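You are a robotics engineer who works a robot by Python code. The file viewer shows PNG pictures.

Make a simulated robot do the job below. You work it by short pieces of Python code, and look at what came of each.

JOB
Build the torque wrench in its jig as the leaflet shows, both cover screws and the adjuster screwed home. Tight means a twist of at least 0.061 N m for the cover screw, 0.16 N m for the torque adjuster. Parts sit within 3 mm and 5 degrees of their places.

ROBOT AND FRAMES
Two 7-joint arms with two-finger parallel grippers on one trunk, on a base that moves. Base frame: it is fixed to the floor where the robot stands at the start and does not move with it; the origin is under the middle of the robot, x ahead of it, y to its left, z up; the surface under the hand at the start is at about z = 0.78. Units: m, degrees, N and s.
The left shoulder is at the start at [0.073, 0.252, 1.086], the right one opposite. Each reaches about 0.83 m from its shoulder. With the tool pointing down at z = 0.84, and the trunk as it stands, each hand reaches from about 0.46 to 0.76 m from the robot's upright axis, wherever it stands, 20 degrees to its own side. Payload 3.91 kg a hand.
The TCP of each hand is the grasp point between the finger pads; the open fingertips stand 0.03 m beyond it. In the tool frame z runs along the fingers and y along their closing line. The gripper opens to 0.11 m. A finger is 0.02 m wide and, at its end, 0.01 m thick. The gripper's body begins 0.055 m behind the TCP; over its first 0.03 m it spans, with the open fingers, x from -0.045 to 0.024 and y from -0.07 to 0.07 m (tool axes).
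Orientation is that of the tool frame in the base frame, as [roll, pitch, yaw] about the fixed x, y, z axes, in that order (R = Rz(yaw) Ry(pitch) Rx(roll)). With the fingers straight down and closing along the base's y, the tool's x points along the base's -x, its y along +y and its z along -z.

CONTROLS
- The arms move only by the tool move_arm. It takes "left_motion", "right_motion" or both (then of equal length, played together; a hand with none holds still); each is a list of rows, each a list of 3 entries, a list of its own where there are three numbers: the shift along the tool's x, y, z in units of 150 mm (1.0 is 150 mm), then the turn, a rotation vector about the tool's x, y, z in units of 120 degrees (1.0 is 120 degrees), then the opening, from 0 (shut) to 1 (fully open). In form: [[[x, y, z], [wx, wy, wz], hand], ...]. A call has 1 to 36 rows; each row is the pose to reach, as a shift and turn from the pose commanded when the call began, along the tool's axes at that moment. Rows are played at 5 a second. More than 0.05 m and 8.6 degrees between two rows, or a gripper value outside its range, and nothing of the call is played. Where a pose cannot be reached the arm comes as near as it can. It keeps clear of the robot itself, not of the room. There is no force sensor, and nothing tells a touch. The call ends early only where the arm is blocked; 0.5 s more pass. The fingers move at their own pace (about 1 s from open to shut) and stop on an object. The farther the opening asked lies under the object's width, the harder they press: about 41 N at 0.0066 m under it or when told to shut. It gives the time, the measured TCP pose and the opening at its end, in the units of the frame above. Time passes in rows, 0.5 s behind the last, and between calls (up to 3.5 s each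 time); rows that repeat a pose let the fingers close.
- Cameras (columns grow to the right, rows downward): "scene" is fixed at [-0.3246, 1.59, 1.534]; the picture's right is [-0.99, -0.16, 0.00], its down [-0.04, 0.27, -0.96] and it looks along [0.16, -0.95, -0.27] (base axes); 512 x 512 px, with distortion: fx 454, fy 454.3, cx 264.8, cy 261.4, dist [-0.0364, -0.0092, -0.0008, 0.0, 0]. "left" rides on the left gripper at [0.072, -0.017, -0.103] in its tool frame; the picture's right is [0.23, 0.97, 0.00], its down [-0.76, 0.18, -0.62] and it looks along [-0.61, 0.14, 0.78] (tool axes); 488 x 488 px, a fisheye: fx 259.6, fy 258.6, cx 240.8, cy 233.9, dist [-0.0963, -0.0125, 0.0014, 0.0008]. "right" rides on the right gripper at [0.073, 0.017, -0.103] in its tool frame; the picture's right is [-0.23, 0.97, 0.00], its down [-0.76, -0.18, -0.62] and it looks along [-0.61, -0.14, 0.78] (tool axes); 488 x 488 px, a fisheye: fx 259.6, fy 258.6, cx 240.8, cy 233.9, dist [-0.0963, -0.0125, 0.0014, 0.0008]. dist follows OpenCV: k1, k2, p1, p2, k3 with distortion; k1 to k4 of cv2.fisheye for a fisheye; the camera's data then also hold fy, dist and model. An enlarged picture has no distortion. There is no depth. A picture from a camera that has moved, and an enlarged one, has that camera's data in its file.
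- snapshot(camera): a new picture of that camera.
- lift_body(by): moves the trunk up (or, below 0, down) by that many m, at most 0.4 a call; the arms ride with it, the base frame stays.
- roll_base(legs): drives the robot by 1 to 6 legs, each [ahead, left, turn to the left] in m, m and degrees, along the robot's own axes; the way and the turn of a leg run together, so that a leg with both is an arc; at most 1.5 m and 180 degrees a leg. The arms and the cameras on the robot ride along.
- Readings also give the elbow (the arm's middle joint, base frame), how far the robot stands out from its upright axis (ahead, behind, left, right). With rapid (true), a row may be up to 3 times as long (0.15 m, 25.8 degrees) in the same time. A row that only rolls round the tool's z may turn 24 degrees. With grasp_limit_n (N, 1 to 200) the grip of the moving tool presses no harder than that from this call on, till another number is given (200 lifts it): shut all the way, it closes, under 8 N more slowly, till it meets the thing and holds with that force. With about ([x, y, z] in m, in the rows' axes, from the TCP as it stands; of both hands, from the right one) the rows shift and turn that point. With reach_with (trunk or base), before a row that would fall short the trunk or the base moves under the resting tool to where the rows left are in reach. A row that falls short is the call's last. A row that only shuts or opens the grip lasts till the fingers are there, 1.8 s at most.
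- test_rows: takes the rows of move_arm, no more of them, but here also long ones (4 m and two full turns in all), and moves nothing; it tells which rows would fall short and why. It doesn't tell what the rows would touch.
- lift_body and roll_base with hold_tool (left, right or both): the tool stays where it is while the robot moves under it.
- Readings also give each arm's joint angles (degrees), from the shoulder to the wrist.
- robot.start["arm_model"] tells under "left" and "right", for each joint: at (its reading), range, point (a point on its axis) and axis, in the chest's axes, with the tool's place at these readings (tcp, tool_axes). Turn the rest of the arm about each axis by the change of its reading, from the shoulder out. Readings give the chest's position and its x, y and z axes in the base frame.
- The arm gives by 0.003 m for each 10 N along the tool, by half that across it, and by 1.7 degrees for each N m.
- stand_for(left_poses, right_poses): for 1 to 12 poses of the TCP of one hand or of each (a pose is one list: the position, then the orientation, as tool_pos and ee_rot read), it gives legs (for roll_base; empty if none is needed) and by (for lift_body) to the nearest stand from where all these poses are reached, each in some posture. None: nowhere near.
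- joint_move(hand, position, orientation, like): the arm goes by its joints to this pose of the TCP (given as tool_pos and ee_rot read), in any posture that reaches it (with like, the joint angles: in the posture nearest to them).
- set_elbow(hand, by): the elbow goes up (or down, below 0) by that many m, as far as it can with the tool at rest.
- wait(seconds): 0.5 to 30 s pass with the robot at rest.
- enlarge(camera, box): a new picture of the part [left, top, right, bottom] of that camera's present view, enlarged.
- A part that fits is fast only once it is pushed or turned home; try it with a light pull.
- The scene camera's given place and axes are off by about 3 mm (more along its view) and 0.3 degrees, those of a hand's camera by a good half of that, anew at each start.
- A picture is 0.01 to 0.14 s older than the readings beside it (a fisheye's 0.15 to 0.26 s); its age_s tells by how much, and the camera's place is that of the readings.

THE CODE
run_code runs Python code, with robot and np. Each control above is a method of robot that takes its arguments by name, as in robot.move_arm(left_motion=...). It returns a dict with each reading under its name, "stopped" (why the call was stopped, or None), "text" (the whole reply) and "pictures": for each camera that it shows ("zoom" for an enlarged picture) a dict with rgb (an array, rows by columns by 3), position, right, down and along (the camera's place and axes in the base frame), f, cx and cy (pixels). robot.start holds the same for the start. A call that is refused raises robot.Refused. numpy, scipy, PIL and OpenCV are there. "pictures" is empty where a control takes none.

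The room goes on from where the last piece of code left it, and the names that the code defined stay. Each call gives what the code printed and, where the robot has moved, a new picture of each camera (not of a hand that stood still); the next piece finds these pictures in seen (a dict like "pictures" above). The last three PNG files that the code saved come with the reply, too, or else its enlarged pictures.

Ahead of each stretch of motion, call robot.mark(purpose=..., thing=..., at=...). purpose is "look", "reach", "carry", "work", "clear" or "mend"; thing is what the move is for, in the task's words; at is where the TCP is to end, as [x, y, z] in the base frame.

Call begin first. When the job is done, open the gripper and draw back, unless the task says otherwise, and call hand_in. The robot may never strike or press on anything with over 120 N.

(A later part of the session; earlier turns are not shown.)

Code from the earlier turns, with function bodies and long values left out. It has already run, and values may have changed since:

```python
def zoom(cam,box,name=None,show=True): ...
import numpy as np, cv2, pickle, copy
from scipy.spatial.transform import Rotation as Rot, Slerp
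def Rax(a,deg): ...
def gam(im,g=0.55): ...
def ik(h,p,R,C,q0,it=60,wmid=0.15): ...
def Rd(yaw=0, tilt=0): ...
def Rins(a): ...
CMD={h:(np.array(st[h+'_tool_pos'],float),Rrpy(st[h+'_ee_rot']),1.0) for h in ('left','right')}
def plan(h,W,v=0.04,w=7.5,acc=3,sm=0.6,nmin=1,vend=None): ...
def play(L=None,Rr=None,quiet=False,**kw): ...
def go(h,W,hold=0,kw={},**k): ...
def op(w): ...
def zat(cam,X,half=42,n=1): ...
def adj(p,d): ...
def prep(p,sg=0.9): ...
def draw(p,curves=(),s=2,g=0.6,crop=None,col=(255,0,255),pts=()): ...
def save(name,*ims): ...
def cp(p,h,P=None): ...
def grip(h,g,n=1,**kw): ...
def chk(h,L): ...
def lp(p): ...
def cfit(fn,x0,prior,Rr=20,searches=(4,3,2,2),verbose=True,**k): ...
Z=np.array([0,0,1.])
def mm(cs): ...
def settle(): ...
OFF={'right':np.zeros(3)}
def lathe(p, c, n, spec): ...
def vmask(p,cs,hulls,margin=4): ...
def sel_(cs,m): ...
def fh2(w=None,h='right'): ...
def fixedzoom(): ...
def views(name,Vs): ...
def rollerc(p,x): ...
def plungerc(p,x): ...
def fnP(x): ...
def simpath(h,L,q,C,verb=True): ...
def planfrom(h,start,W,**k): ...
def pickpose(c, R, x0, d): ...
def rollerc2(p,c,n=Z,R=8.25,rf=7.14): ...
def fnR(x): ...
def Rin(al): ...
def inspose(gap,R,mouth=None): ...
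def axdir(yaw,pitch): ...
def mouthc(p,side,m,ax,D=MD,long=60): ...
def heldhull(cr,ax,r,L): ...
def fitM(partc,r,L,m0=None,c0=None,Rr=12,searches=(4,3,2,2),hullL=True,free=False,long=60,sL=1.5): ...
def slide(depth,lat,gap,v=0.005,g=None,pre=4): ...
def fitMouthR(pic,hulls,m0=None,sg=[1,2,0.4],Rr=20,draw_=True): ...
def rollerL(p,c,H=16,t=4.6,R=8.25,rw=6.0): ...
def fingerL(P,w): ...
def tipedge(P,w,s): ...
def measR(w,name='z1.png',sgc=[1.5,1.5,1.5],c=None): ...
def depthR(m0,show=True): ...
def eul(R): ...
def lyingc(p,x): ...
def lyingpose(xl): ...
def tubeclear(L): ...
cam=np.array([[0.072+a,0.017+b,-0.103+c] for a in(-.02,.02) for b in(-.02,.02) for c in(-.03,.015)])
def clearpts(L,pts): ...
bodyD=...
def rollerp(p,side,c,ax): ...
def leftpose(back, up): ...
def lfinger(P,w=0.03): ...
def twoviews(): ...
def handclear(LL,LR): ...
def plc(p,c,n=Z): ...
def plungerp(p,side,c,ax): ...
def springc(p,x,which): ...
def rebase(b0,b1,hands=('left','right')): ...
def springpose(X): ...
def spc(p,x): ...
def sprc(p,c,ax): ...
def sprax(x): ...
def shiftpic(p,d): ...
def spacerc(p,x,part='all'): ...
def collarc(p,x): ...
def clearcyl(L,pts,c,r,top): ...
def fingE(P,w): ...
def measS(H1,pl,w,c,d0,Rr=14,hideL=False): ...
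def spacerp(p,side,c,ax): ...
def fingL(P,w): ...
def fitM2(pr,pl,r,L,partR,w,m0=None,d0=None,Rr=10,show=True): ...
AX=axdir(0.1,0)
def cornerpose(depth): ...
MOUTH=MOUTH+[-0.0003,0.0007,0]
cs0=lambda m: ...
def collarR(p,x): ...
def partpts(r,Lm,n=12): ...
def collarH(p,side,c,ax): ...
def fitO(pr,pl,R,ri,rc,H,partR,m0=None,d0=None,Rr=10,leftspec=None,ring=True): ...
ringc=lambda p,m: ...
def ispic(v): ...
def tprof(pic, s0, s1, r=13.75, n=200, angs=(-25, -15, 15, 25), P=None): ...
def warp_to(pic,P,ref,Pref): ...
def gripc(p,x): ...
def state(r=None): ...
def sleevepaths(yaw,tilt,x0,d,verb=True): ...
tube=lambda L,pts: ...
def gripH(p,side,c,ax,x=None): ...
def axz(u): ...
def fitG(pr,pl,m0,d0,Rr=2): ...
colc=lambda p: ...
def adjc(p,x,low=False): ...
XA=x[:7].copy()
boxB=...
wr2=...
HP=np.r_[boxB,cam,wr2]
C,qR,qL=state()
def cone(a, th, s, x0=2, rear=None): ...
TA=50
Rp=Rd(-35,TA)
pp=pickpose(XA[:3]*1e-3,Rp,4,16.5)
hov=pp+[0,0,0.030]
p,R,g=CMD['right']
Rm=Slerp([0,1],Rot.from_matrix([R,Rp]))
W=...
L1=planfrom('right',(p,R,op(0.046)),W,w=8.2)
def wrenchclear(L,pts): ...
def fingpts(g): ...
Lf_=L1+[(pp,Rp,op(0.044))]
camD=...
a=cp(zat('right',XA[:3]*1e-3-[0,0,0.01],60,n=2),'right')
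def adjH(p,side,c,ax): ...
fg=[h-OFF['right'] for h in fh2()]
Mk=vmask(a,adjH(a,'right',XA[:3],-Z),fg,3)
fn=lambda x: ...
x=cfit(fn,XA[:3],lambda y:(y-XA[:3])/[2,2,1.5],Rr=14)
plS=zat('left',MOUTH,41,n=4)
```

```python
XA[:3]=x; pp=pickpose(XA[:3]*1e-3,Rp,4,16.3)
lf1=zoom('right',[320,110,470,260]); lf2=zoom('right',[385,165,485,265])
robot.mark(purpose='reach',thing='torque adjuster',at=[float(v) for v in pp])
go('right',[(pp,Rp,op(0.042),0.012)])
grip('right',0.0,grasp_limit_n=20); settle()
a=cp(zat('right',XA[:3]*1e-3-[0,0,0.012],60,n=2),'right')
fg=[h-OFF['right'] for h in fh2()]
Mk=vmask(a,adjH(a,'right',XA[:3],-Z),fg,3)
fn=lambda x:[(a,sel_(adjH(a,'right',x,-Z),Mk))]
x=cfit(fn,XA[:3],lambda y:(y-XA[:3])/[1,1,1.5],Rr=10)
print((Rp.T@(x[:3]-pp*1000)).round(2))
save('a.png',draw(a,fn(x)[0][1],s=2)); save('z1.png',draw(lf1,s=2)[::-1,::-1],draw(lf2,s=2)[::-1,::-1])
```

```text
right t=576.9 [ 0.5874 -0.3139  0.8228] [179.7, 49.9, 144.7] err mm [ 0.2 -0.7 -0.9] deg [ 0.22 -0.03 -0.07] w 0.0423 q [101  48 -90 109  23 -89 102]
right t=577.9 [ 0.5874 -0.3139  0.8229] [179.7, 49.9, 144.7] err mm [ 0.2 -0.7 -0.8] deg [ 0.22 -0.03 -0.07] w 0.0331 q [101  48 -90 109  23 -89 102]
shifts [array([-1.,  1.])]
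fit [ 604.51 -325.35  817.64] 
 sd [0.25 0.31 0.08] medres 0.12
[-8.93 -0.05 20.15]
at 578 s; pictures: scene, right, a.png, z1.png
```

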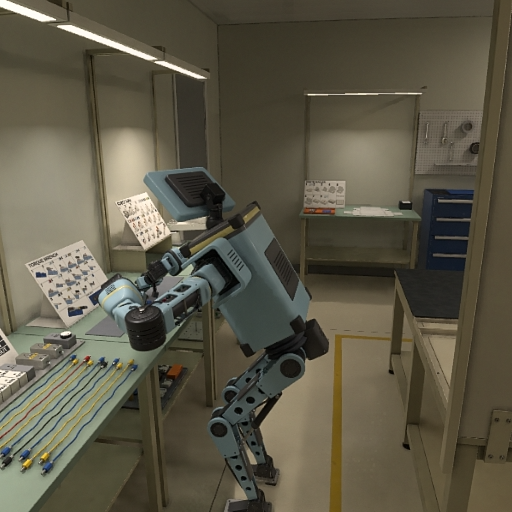

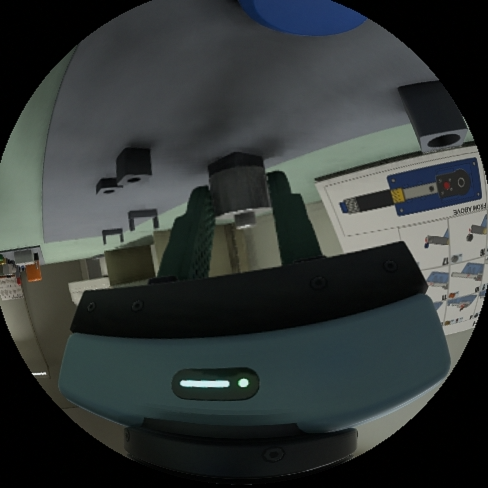

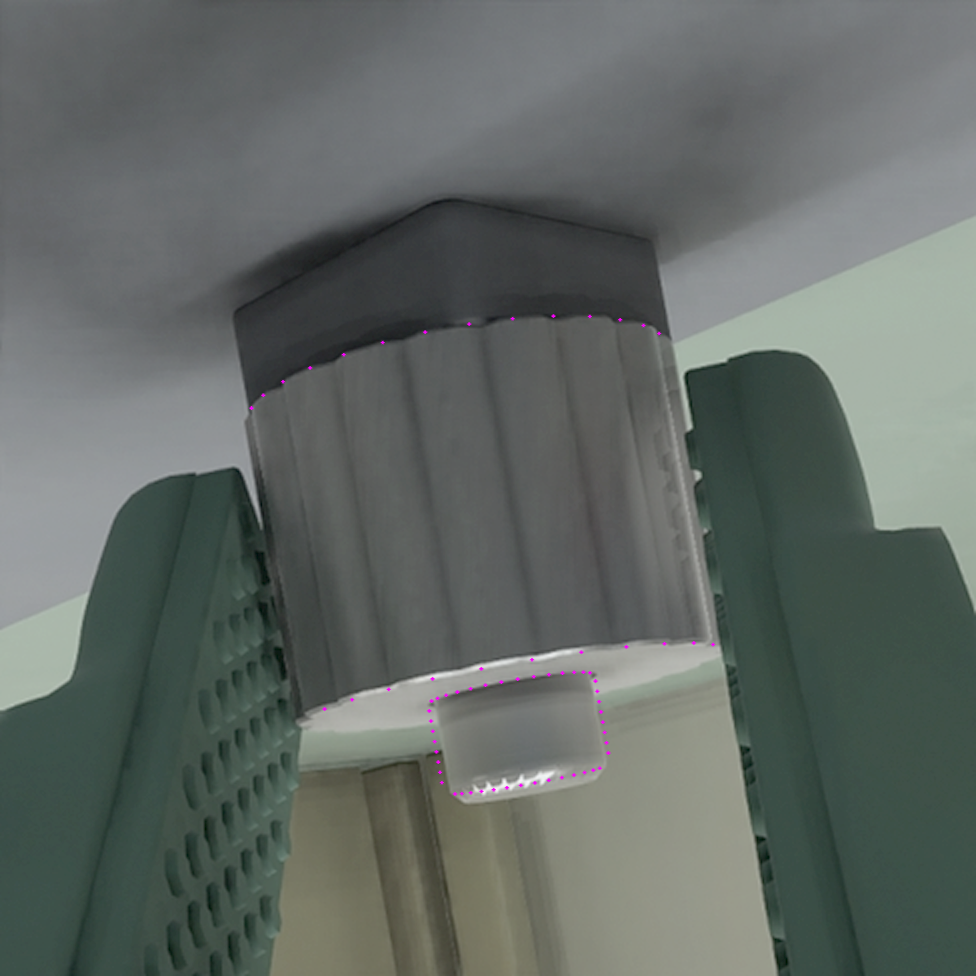

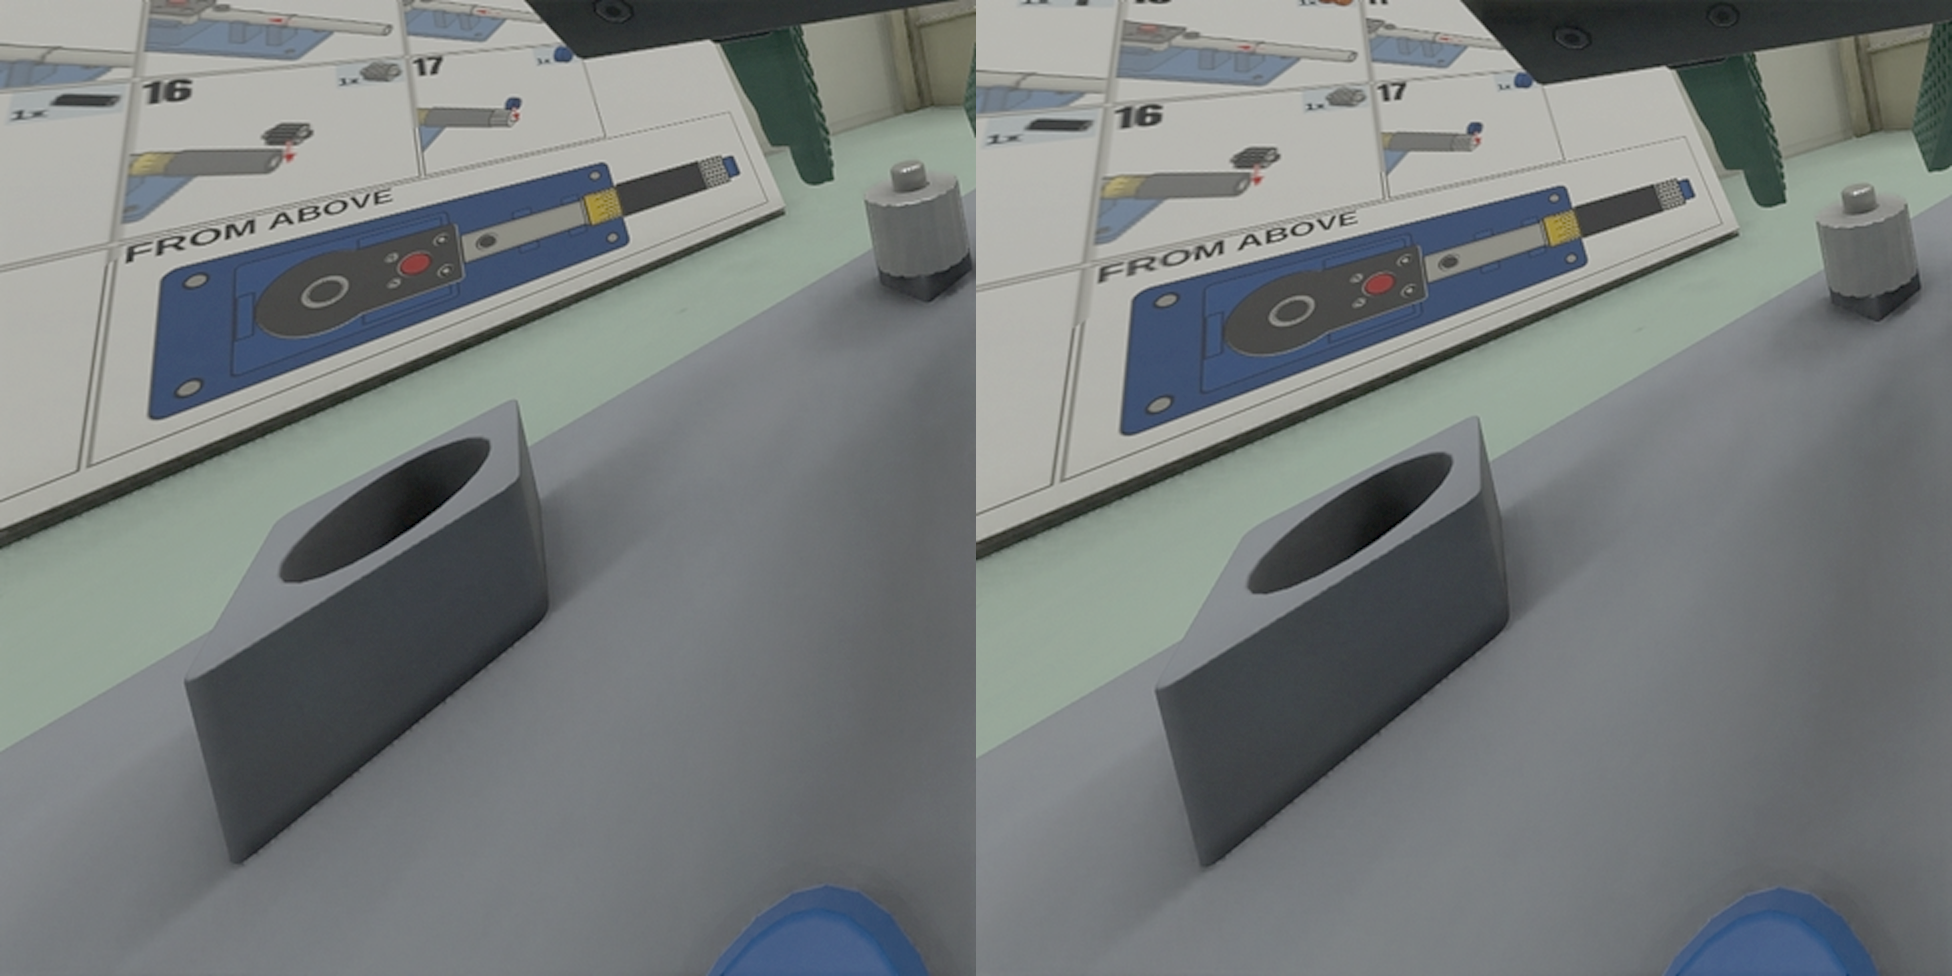

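```python
INH={'c':np.array([-8.9,0,20.15])*1e-3,'a':Rp.T@np.array([0,0,-1.]),'L':33.0}
def Rcone(th,a=50): return Rax(Z,.0)@Rax([0,1,0],th)@Rins(a)
Ra=Rcone(-50); pe=inspose(9,Ra); print(pe)
Rm=Slerp([0,1],Rot.from_matrix([Rp,Ra])); print(np.degrees(Rot.from_matrix(Rp.T@Ra).magnitude()))
W=[(pp+[0,0,0.024],Rp,None,0.015),(np.array([0.55,-0.335,0.895]),Rm(0.2).as_matrix(),None),(np.array([0.43,-0.385,0.895]),Rm(0.8).as_matrix(),None),(pe+[0.006,-0.02,0.008],Ra,None,0.03),(pe,Ra,None,0.012)]
L=plan('right',W,w=8); C,qR,qL=state()
print(len(L),chk('right',L+[(cone(50,t,14)[0]-AX*0.02,Rcone(t),0) for t in range(-40,51,15)])); simpath('right',L,qR,C)
PP=partpts(17,33)
print('part',wrenchclear(L,PP)); print('body',wrenchclear(L,np.r_[bodyD,HP,camD,fingpts(0.3)]))
print('low',np.array([(p+HP@R.T)[:,2].min() for p,R,g in L]).round(3)); print(((np.array([l[0] for l in L[:5]])-pp)*1000).round(1))
print('screwstand',clearcyl(L,PP,[0.539,-0.329],0.01,0.80))
```

```text
[ 0.375  -0.3568  0.8529]
90.1090139353313
18 every row is in reach
  q [ 119.  106. -119.  130.  135.  -19.   44.] minmargin 14 maxerr 0.0000 elbow [ 0.004 -0.584  1.076] wrist [ 0.263 -0.479  0.946] sum|dq| [ 46.  59.  63.  24. 121.  74.  75.]
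part [180. 179. 176. 165. 149. 133. 117. 101.  86.  72.  61.  53.  41.  32.  24.  16.  11.   9.]
body [44. 45. 47. 54. 61. 65. 69. 75. 83. 80. 71. 63. 54. 45. 37. 28. 23. 21.]
low [0.812 0.82  0.835 0.861 0.89  0.9   0.898 0.895 0.892 0.889 0.886 0.873 0.853 0.83  0.814 0.809 0.807 0.806]
[[ -0.   -0.    2.5]
 [ -0.2  -0.1   9.9]
 [ -3.   -1.8  23.2]
 [-14.5  -8.5  42. ]
 [-30.4 -17.6  60.7]]
screwstand 35
at 578 s; pictures: scene
```

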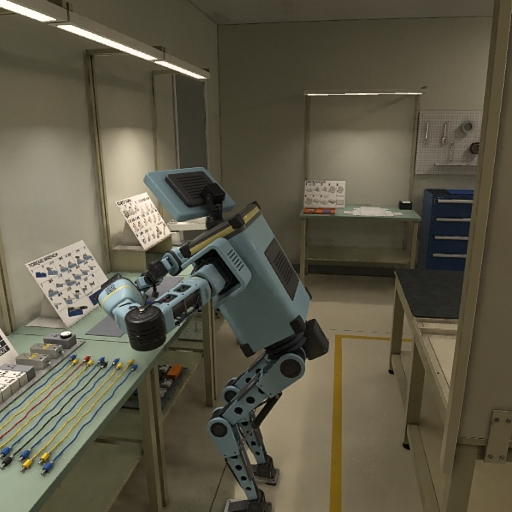

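```python
robot.mark(purpose='carry',thing='torque adjuster',at=[float(v) for v in inspose(0,Ra)])
play(None,L); settle()
pr=zat('right',MOUTH-AX*0.015,70,n=2); pl=zat('left',MOUTH,41,n=4)
a=cp(pr,'right'); l=adj(lp(pl),[2.3,1.4,0,0,0,0])
P=CMD['right'][:2]; c0=(P[0]+P[1]@INH['c'])*1000; ax=P[1]@INH['a']
slv=lambda p,m,at:lathe(p,m,-at,[('near',1,17.5,80),('sil',2,17.6,60),('near',0.7,11.93,70)])
save('a.png',draw(a,slv(a,MOUTH*1000,AX)+adjH(a,'right',c0,ax),s=2,g=0.5),draw(l,slv(l,MOUTH*1000,AX)[:1]+lathe(l,c0,-ax,[('near',0.3,16.6,55),('near',23.7,16.6,80)]),s=6,g=0.5,crop=(MOUTH-AX*0.01,80)))
```

```text
right t=582.4 [ 0.373  -0.3569  0.853 ] [123.0, -24.3, 122.4] err mm [-2.  -0.1  0.1] deg [-0.22  0.15 -0.22] w 0.0331 q [ 110  105 -112  130  142  -17   38]
at 583 s; pictures: scene, right, a.png
```

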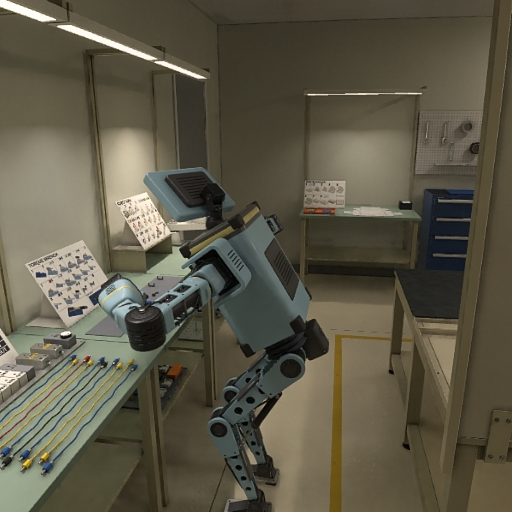

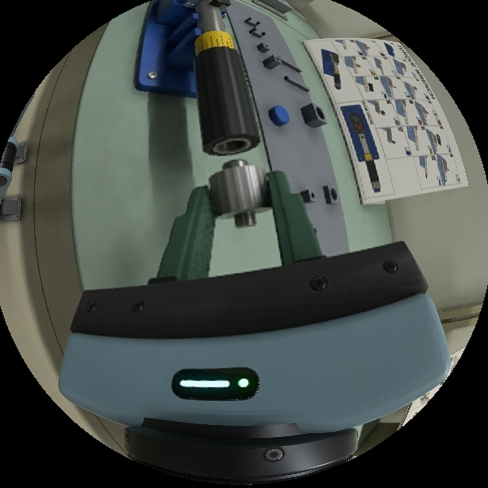

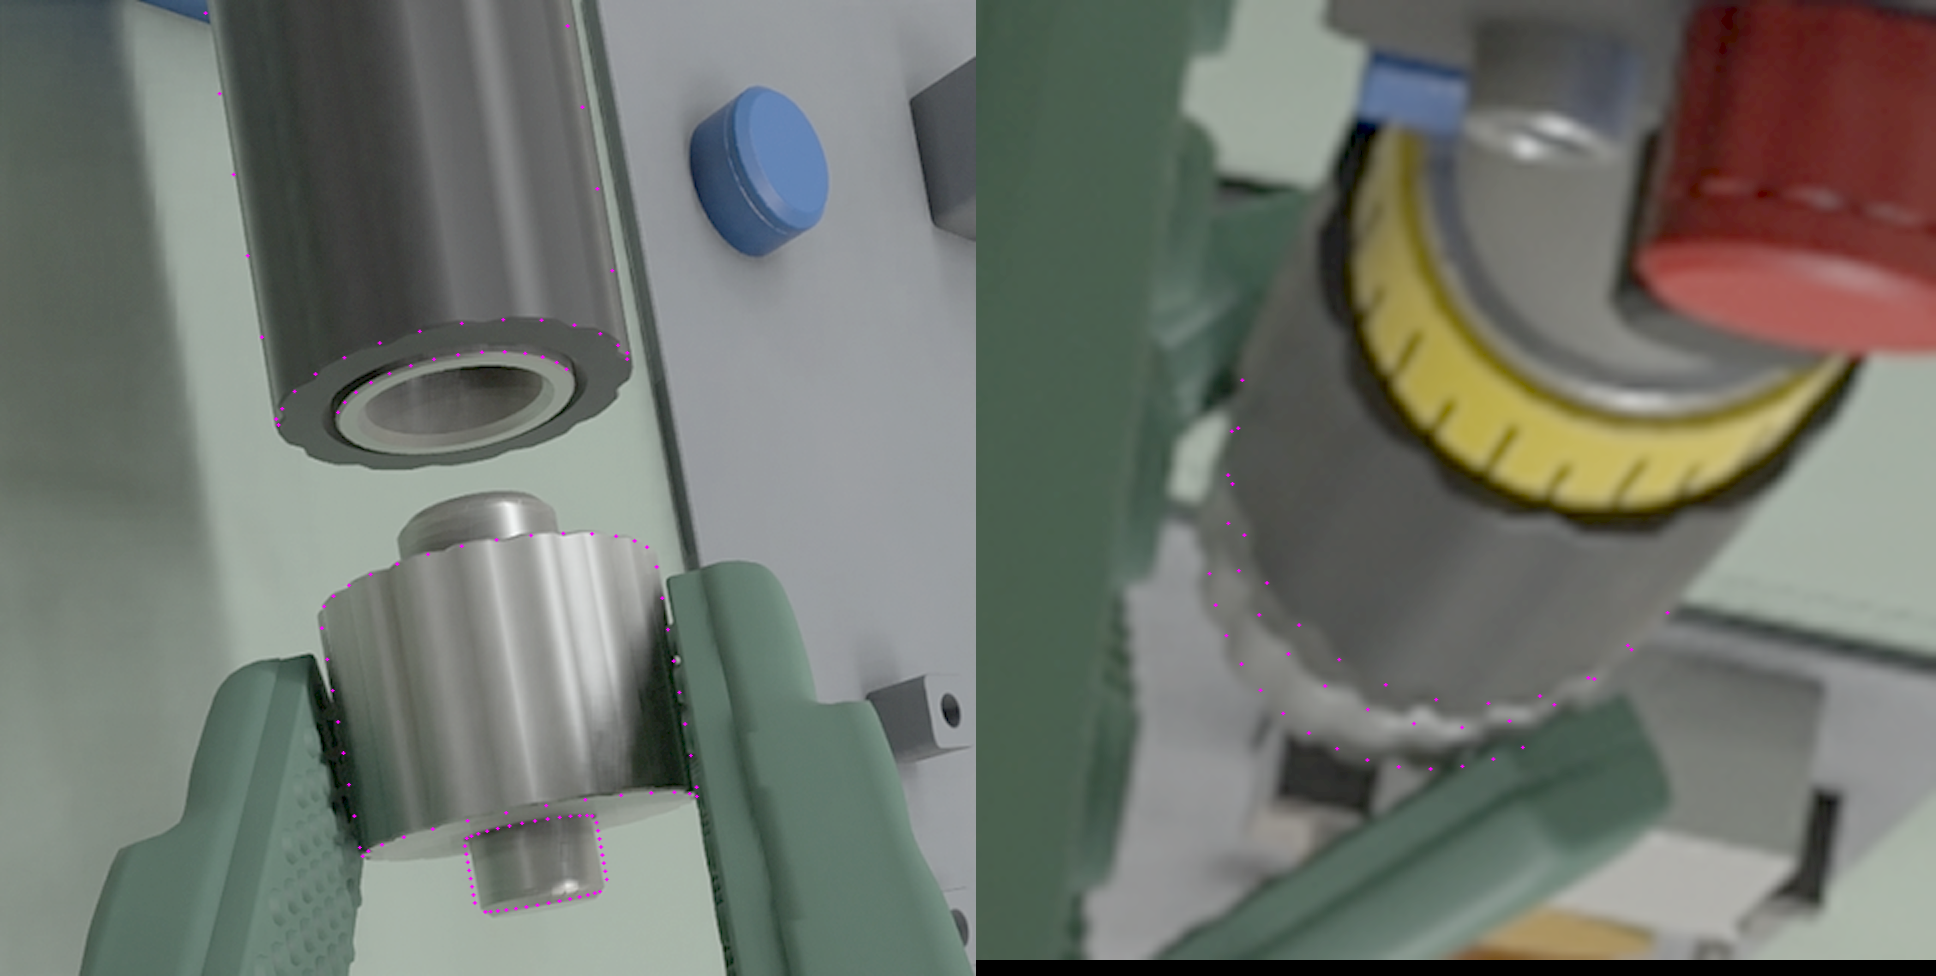

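```python
prz=zat('right',MOUTH-AX*0.008,42,n=3)
def spig(p,c,ax,r,Ls): return lathe(p,c,-ax,[('sil',25.5,r,24+Ls-2),('near',24+Ls,r-1,55)])
def fitA(pr,prz,pl,m0,d0,Rr=2,sp0=(8.5,8.3),angL=(-5,75)):
    P=CMD['right'][:2]; a=cp(pr,'right'); a['_g']=prep(pr); az=cp(prz,'right'); az['_g']=prep(prz); l0=lp(pl); l0['_g']=prep(pl)
    c0=(P[0]+P[1]@INH['c'])*1000; ax=P[1]@INH['a']
    fg=[h-OFF['right'] for h in fh2()]
    mc=lambda p,m,at: lathe(p,m,-at,[('full',0,9.8,40),('far',0.92,8.88,60),('far',0.2,11.6,70),('near',1,17.5,80),('far',1,17.5,70)])
    ms=lambda p,m,at: lathe(p,m,-at,[('sil',3,17.7,48)])
    M2=vmask(a,adjH(a,'right',c0,ax),fg,2)
    def arcL(l,c,r,a0,a1): t=np.radians(np.linspace(a0,a1,16)); return mm([c+r*np.stack([-np.sin(t),0*t,np.cos(t)],1)])
    def fn(x):
        at=axdir(*x[3:5]); l=adj(l0,np.r_[x[8:10],0,0,0,0])
        return [(az,mc(az,x[:3],at)),(a,ms(a,x[:3],at)),(a,sel_(adjH(a,'right',x[5:8],ax),M2)),(az,spig(az,x[5:8],ax,*x[10:12])),(l,arcL(l,x[:3]+at,17.5,-50,80)+lathe(l,x[:3],-at,[('near',81.7,15.4,50)])),(l,arcL(l,x[5:8],16.6,*angL))]
    x0=np.r_[m0,0,0,c0,d0,sp0]
    x=cfit(fn,x0,lambda y:np.r_[(y-x0)[:5]/[2,2,2,.5,.5],P[1].T@(y-x0)[5:8]/[.4,.2,.4],(y-x0)[8:10]/2,(y-x0)[10:]/1],Rr=Rr,searches=(3,2,2),verbose=False); o=fn(x)
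    save('z1.png',draw(az,o[0][1]+o[3][1]+o[2][1],s=2,g=0.5),draw(o[4][0],o[4][1]+o[5][1],s=6,g=0.45,crop=(x[:3]*1e-3-AX*0.01,80)))
    at=axdir(*x[3:5]); d=x[:3]-(x[5:8]+ax*(24+x[11])); gap=d@at; lat=d-at*gap
    print('mouth',x[:3].round(2),x[3:5].round(2),'inhand',(P[1].T@(x[5:8]-P[0]*1000)).round(2),'spigot',x[10:].round(2),'dL',x[8:10].round(2),'gap %.2f'%gap,'lat',lat.round(2)); return x,gap,lat
xx,gap,lat=fitA(pr,prz,pl,MOUTH*1000+[0.8,0,0.3],[2.3,1.4],Rr=4,angL=(10,75))
```

```text
mouth [ 391.24 -308.23  839.36] [-0.42  0.21] inhand [-8.69 -0.32 20.  ] spigot [8.29 7.24] dL [2.4  0.94] gap 11.17 lat [ 0.34 -0.    0.1 ]
at 583 s; pictures: z1.png
```

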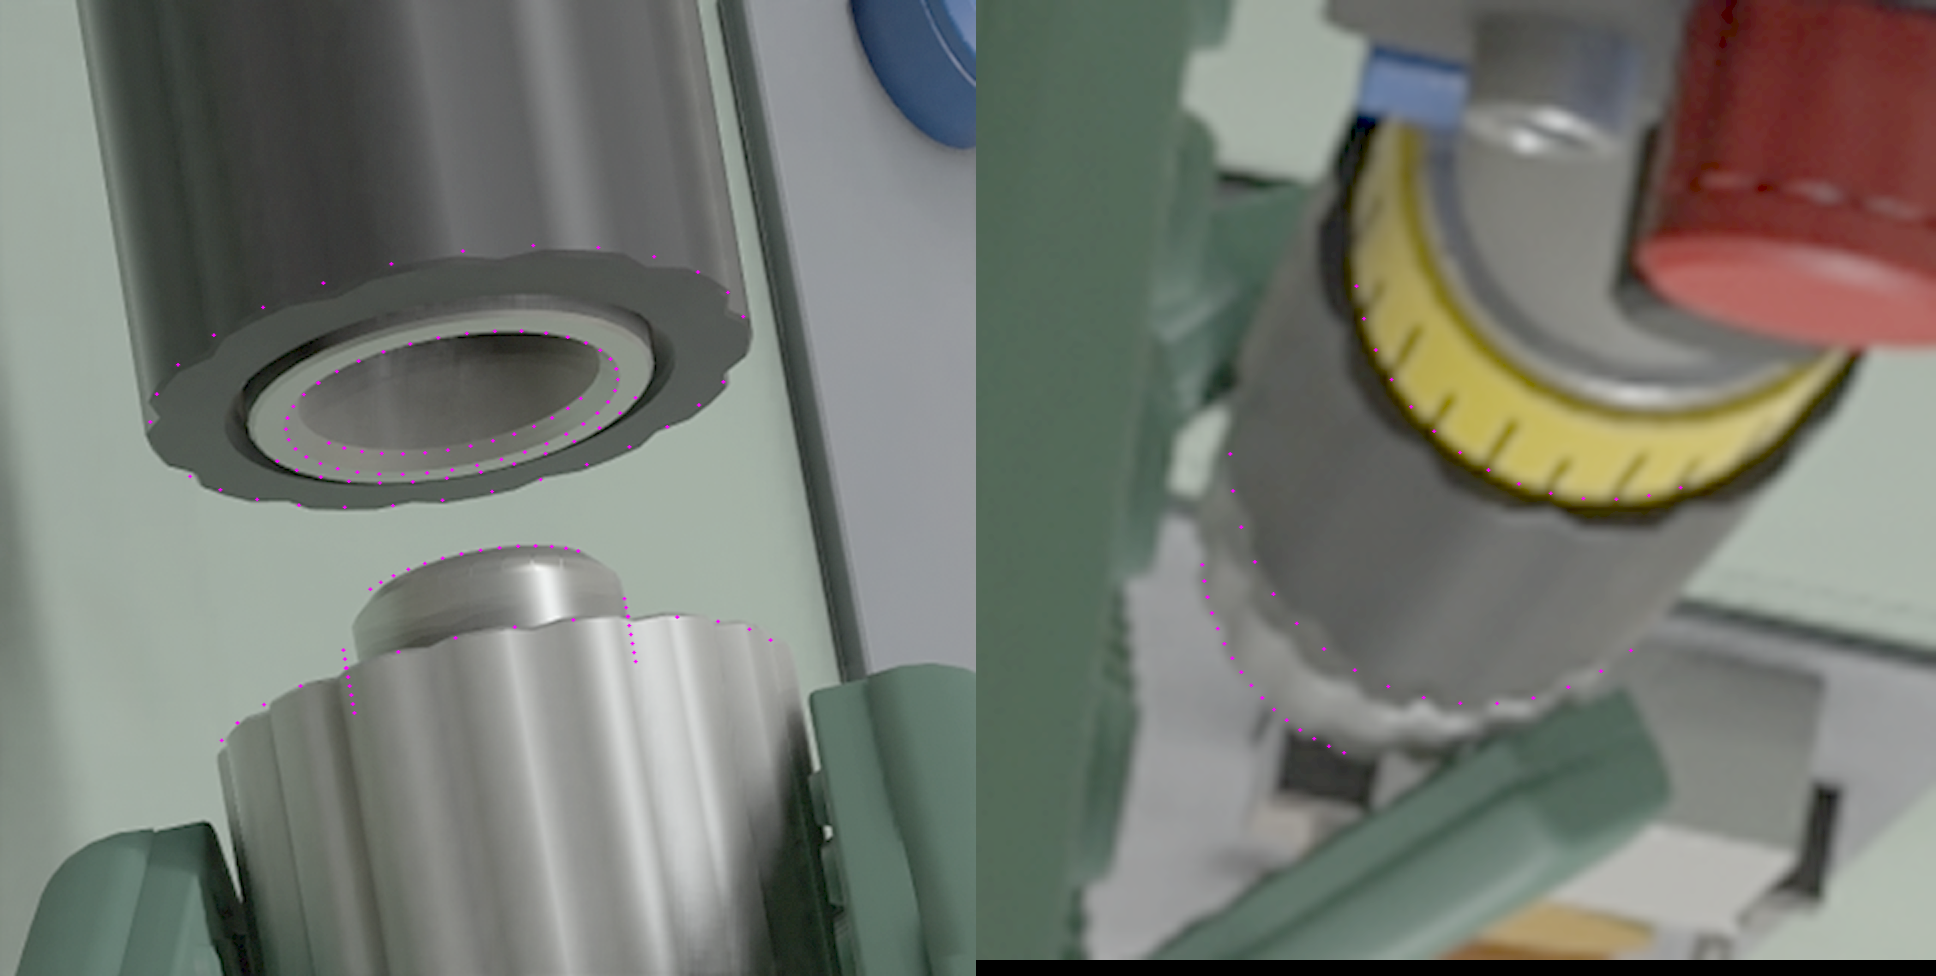

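```python
p,R,g=CMD['right']; AXa=axdir(0,0); GAPB=gap+xx[11]; pA0=p+lat*1e-3*[1,0,0]+AXa*GAPB*1e-3   # TCP with the body's face on the tube's end
go('right',[(pA0-AXa*0.012,R,None,0.004),(pA0-AXa*0.0038,R,None,0.003)],sm=0.3); settle()
def handpic(half=42,n=3,s=24):
    P=CMD['right'][:2]; return cp(zat('right',P[0]+P[1]@(INH['c']+INH['a']*s*1e-3),half,n=n),'right')
def gapfit(az,g0,show=True,Rr=12,body=True):
    P=CMD['right'][:2]; c0=(P[0]+P[1]@INH['c'])*1000; ax=P[1]@INH['a']; az['_g']=prep(az)
    fg=[h-OFF['right'] for h in fh2()]
    cb=lambda c: lathe(az,c,-ax,[('near',24,16.6,50),('near',0,16.6,50)])
    cs=lambda c: lathe(az,c,-ax,[('near',1,17.4,50),('sil',3,17.7,22)])
    m0=c0+ax*(24+g0); M=vmask(az,cs(m0),fg,4)
    fn=lambda x:[(az,cb(c0+ax*x[3])),(az,sel_(cs(x[:3]),M))]
    x0=np.r_[m0,0]; x=cfit(fn,x0,lambda y:np.r_[(y-x0)[:3]/[0.7,3,0.7],y[3]/1.5],Rr=Rr,searches=(4,3,2),verbose=False)
    d=x[:3]-(c0+ax*(24+x[3])); gp=d@ax; print('gap body-tube %.2f'%gp,'lat(tool)',(P[1].T@(d-ax*gp)).round(2),'inhand shift %.2f'%x[3],'mouth y %.2f'%x[1])
    return gp,draw(az,sum([c for _,c in fn(x)],[]) if show else [],s=2,g=0.5)
az=handpic(); gp,im=gapfit(az,3.8); save('a.png',im,draw(lp(zat('left',MOUTH,41,n=2)),s=6,crop=(MOUTH,80)))
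```

```text
right t=584.4 [ 0.3743 -0.3429  0.8529] [122.8, -24.3, 122.4] err mm [-1.  -0.7  0. ] deg [-0.12 -0.   -0.3 ] w 0.0331 q [ 108  104 -110  132  139  -13   41]
gap body-tube 3.87 lat(tool) [ 1.06  1.19 -1.26] inhand shift 0.09 mouth y -308.14
at 585 s; pictures: scene, right, a.png
```

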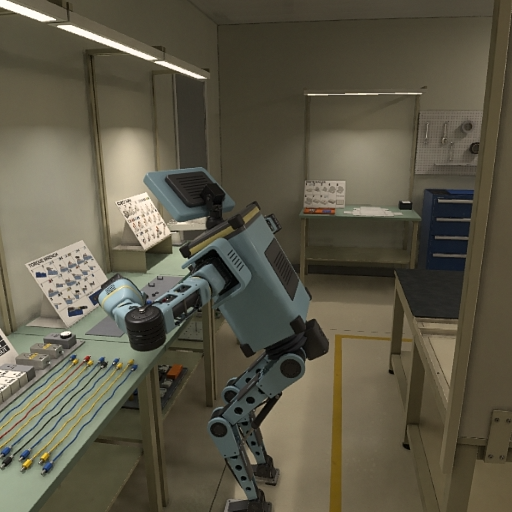

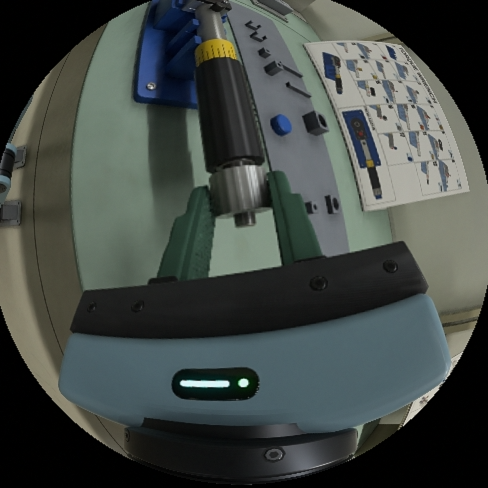

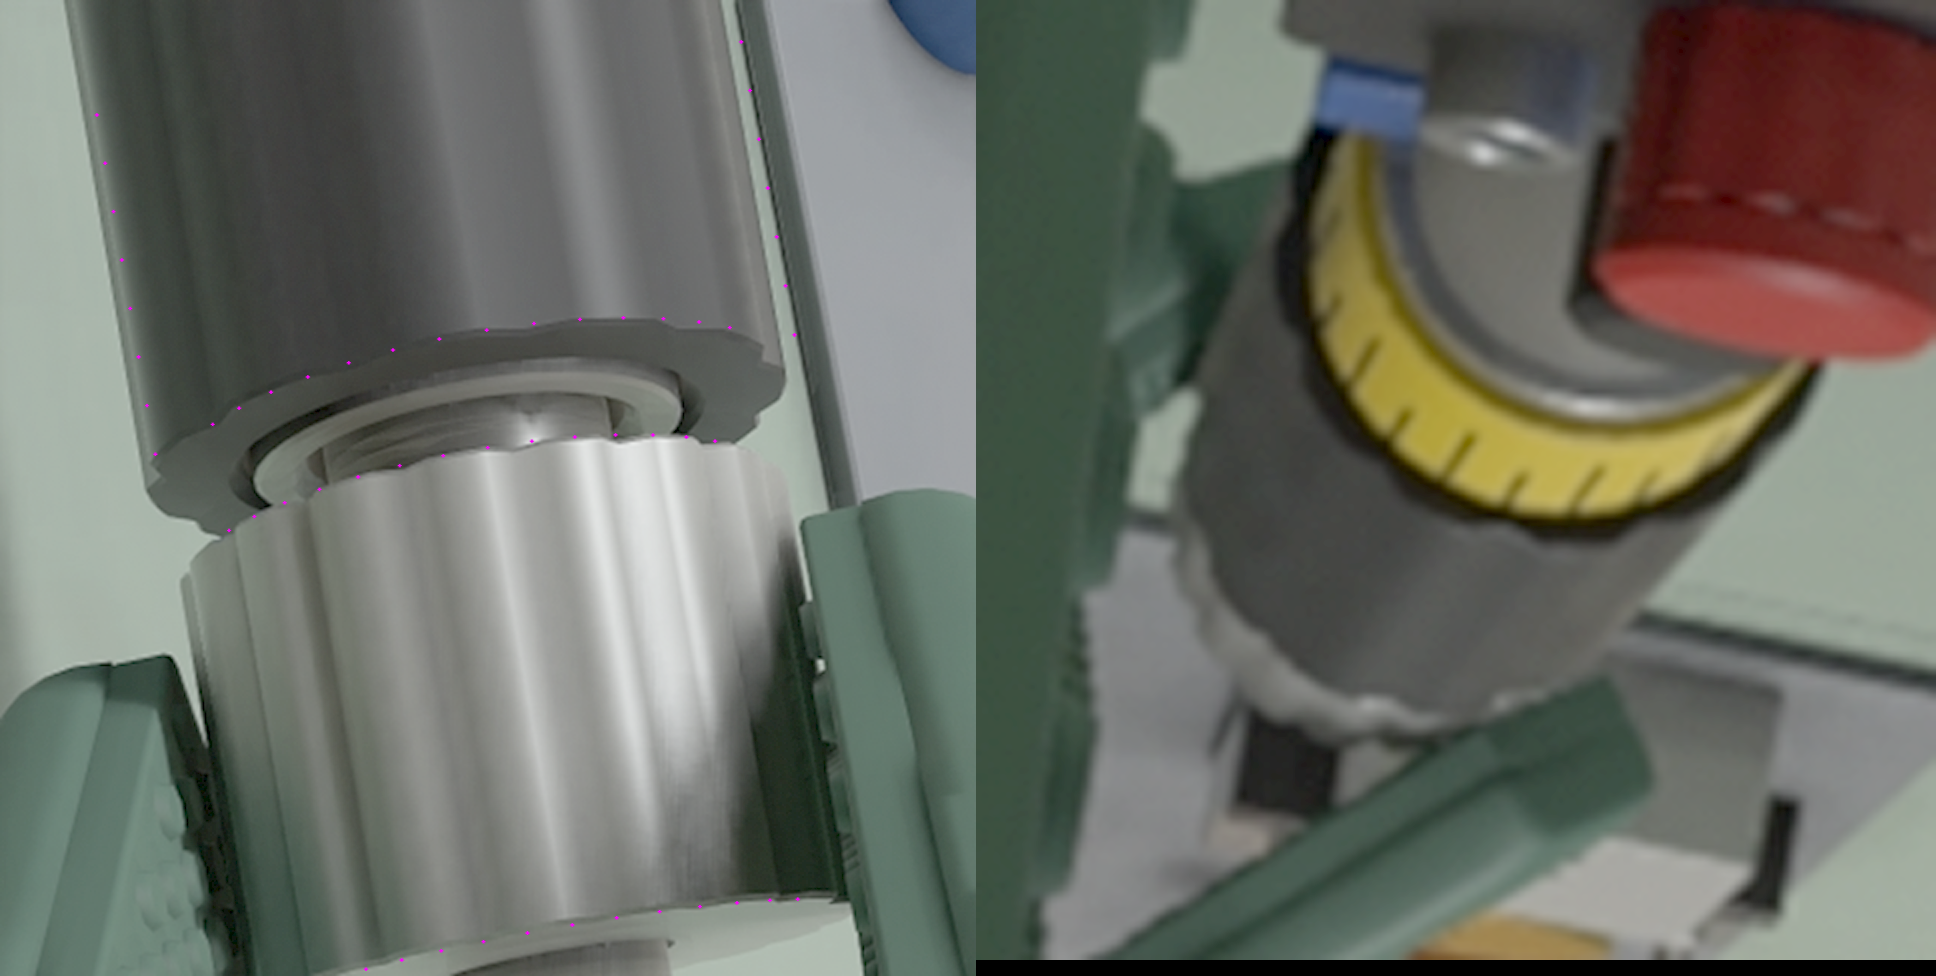

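```python
def gapfit(az,g0,show=True,Rr=10):
    P=CMD['right'][:2]; c0=(P[0]+P[1]@INH['c'])*1000; ax=P[1]@INH['a']; az['_g']=prep(az)
    fg=[h-OFF['right'] for h in fh2()]
    cb=lambda c: lathe(az,c,-ax,[('near',24,16.6,50),('near',0,16.6,50)])
    cs=lambda c: lathe(az,c,-ax,[('near',1,17.4,65),('near',1.2,17.5,30)])+(lathe(az,c,-ax,[('near',0,9.8,50)]) if g0>2.6 else [])
    m0=c0+ax*(24+g0); M=vmask(az,cs(m0),fg,4)
    fn=lambda x:[(az,cb(c0+ax*x[3])),(az,sel_(cs(x[:3]),M))]
    x0=np.r_[m0,0]; x=cfit(fn,x0,lambda y:np.r_[(y-x0)[:3]/[0.25,3,0.25],y[3]/1.5],Rr=Rr,searches=(4,3,2),verbose=False)
    d=x[:3]-(c0+ax*(24+x[3])); gp=d@ax; print('gap body-tube %.2f'%gp,'lat(tool)',(P[1].T@(d-ax*gp)).round(2),'inhand shift %.2f'%x[3],'mouth y %.2f'%x[1])
    return gp,draw(az,sum([c for _,c in fn(x)],[]) if show else [],s=2,g=0.5)
gp,im0=gapfit(az,4.3); az0=az
p,R,g=CMD['right']
go('right',[(pA0-AXa*0.0013,R,None,0.002)]); settle()
az=handpic(); gp,im=gapfit(az,3.0,Rr=16); save('a.png',im0,im)
```

```text
gap body-tube 4.79 lat(tool) [-0.01  0.01  0.01] inhand shift 0.09 mouth y -307.22
right t=585.7 [ 0.3746 -0.3427  0.8529] [123.0, -24.2, 122.2] err mm [-0.7 -3.   0. ] deg [-0.3   0.1  -0.42] w 0.0331 q [ 107  104 -110  133  139  -13   42]
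gap body-tube 1.98 lat(tool) [-0.01  0.01  0.02] inhand shift 0.06 mouth y -307.55
at 586 s; pictures: scene, a.png
```

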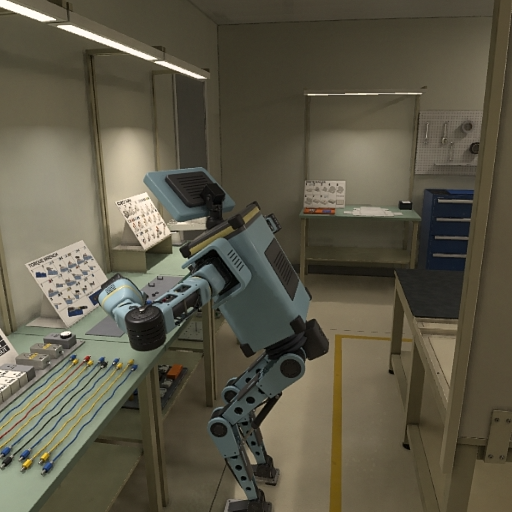

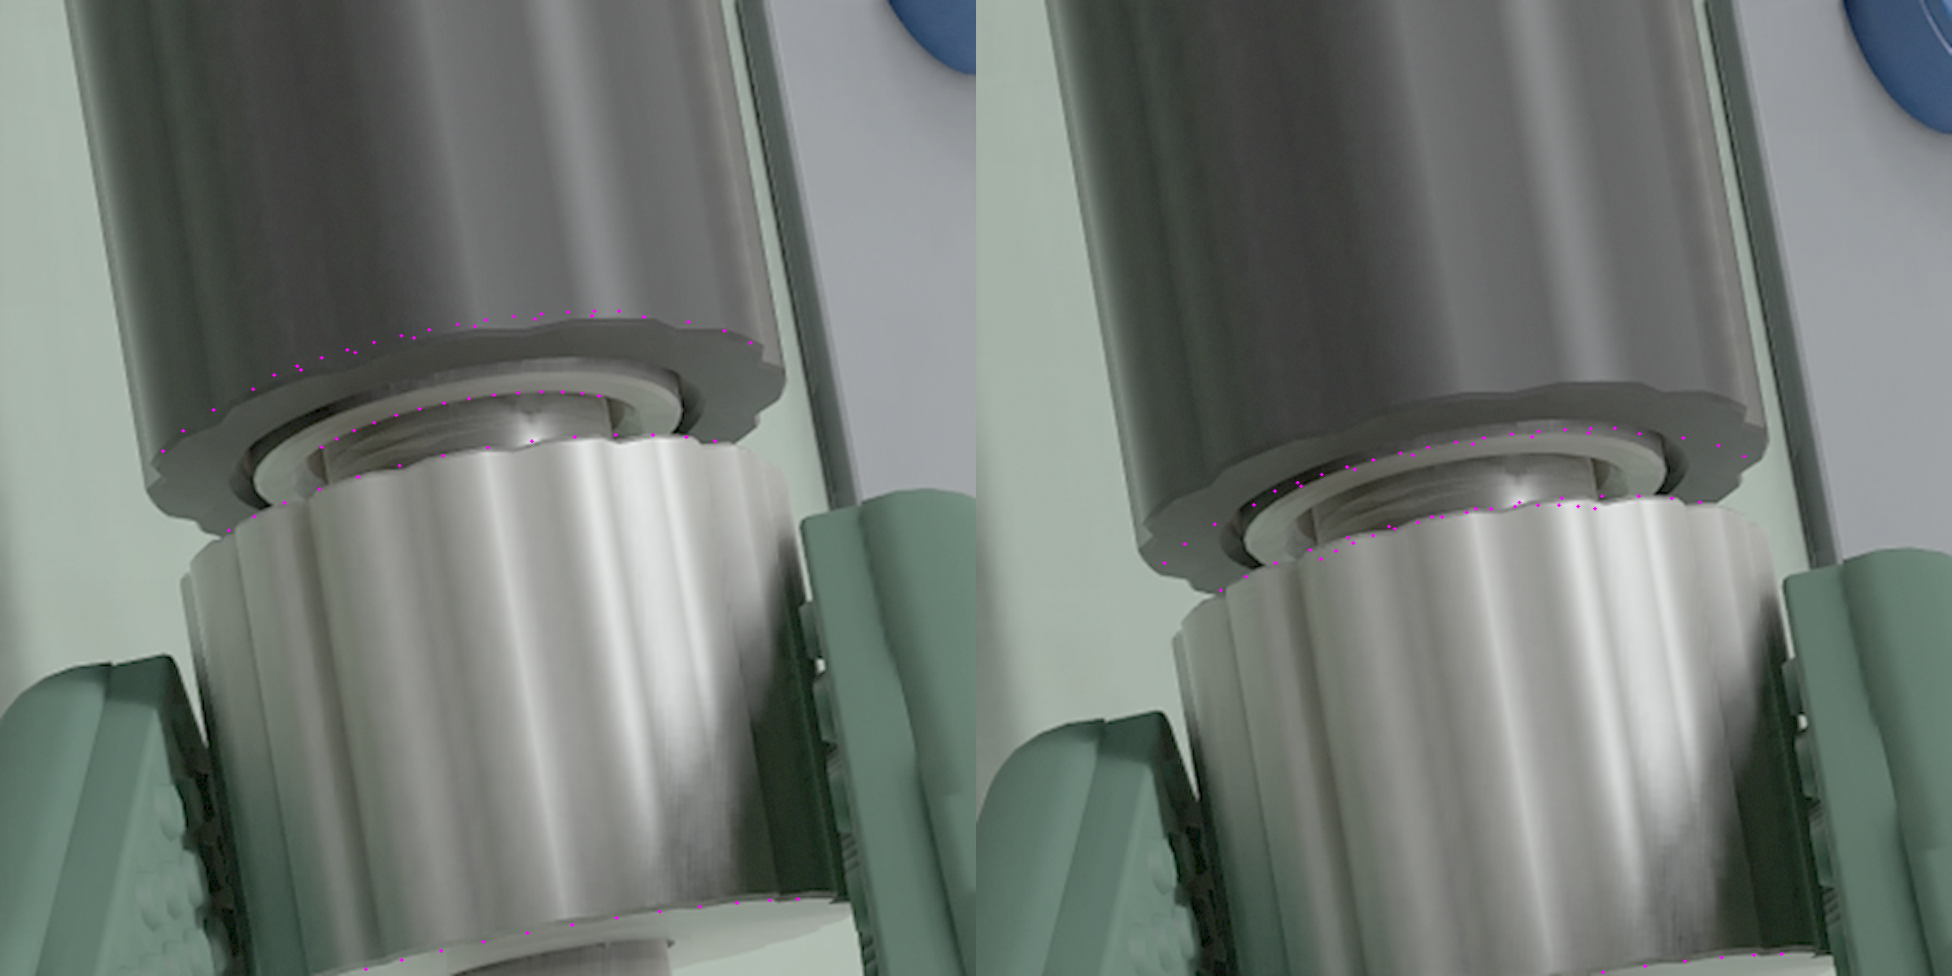

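```python
CEN=np.array([391.2,0,839.1])
def conepose(th,yface,inw=0.0,a=50,cen=None):
    R=Rcone(th,a); out=Rax([0,1,0],th)@Z; c=(CEN if cen is None else cen)+[0,yface,0]-out*inw
    return c*1e-3-R@(INH['c']+INH['a']*0.024),R
def prof(D,step,ends=(0.45,)):
    n=0
    while True:
        n+=1; w=np.r_[ends,np.ones(n),ends[::-1]]
        if D/w.sum()<=step: return np.cumsum(w)/w.sum()
def conerows(th0,th1,y0,y1,g,inw=0.0,step=8.4,**k):
    return [(*conepose(th0+(th1-th0)*u,y0+(y1-y0)*u,inw,**k),g) for u in prof(abs(th1-th0),step)]
print(CMD['right'][0],conepose(-50,-310.6,0.6)[0])
L=conerows(-50,50,-310.4,-310.2,0.0,0.5); print(len(L),chk('right',L))
robot.mark(purpose='work',thing='torque adjuster',at=[float(v) for v in L[-1][0]])
azS=az
play(None,L); settle()
az=handpic(); gp,im=gapfit(az,4.3,Rr=6); save('a.png',im,draw(lp(zat('left',MOUTH,41,n=2)),s=4,crop=(MOUTH+AX*0.1,120)))
```

```text
[ 0.3753 -0.3397  0.8529] [ 0.3755 -0.3407  0.8523]
14 every row is in reach
right t=589.4 [ 0.4064 -0.3423  0.8526] [-123.0, -24.5, 57.7] err mm [-0.6 -2.   0.2] deg [-0.05 -0.26  0.32] w 0.0327 q [  97   64  -82   86  136 -101  129]
gap body-tube 4.04 lat(tool) [-0.01  0.03  0.01] inhand shift 0.12 mouth y -306.05
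at 590 s; pictures: scene, right, a.png
```

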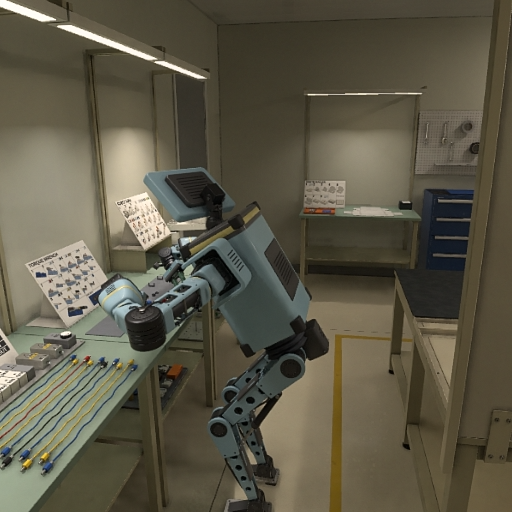

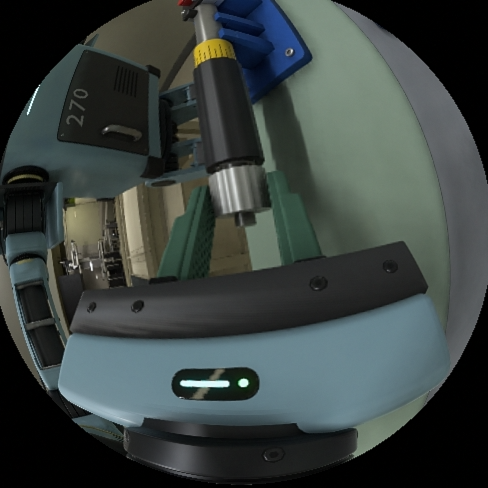

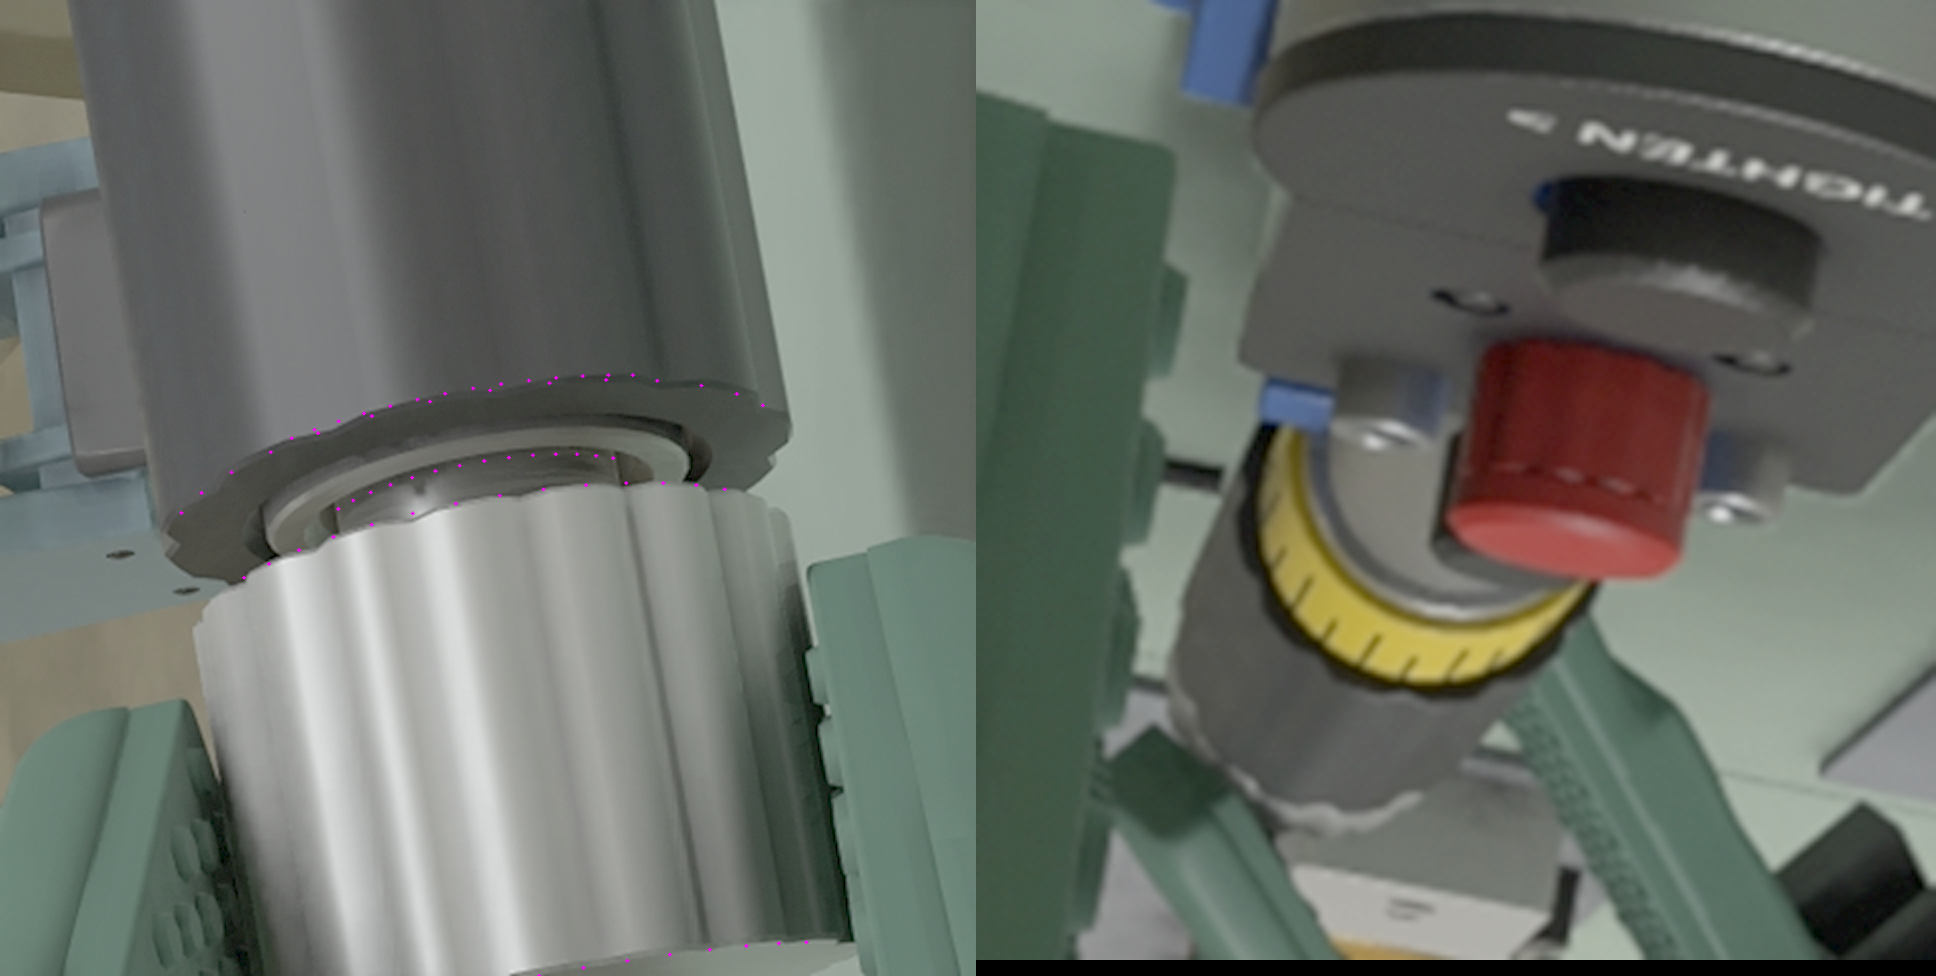

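```python
azA=az; PA=CMD['right'][:2]
go('right',[(*conepose(50,-313.3,0.0),None,0.002)]); settle()
az=handpic(); PB=CMD['right'][:2]
save('a.png',gam(cv2.resize(azA['rgb'],None,fx=2,fy=2),.5),gam(cv2.resize(warp_to(az,PB,azA,PA),None,fx=2,fy=2),.5))
```

```text
right t=590.7 [ 0.4061 -0.3424  0.8528] [-122.9, -24.5, 57.5] err mm [-1.3  1.   0.1] deg [-0.   -0.18  0.16] w 0.0327 q [  97   64  -81   86  136 -101  129]
at 591 s; pictures: scene, a.png
```

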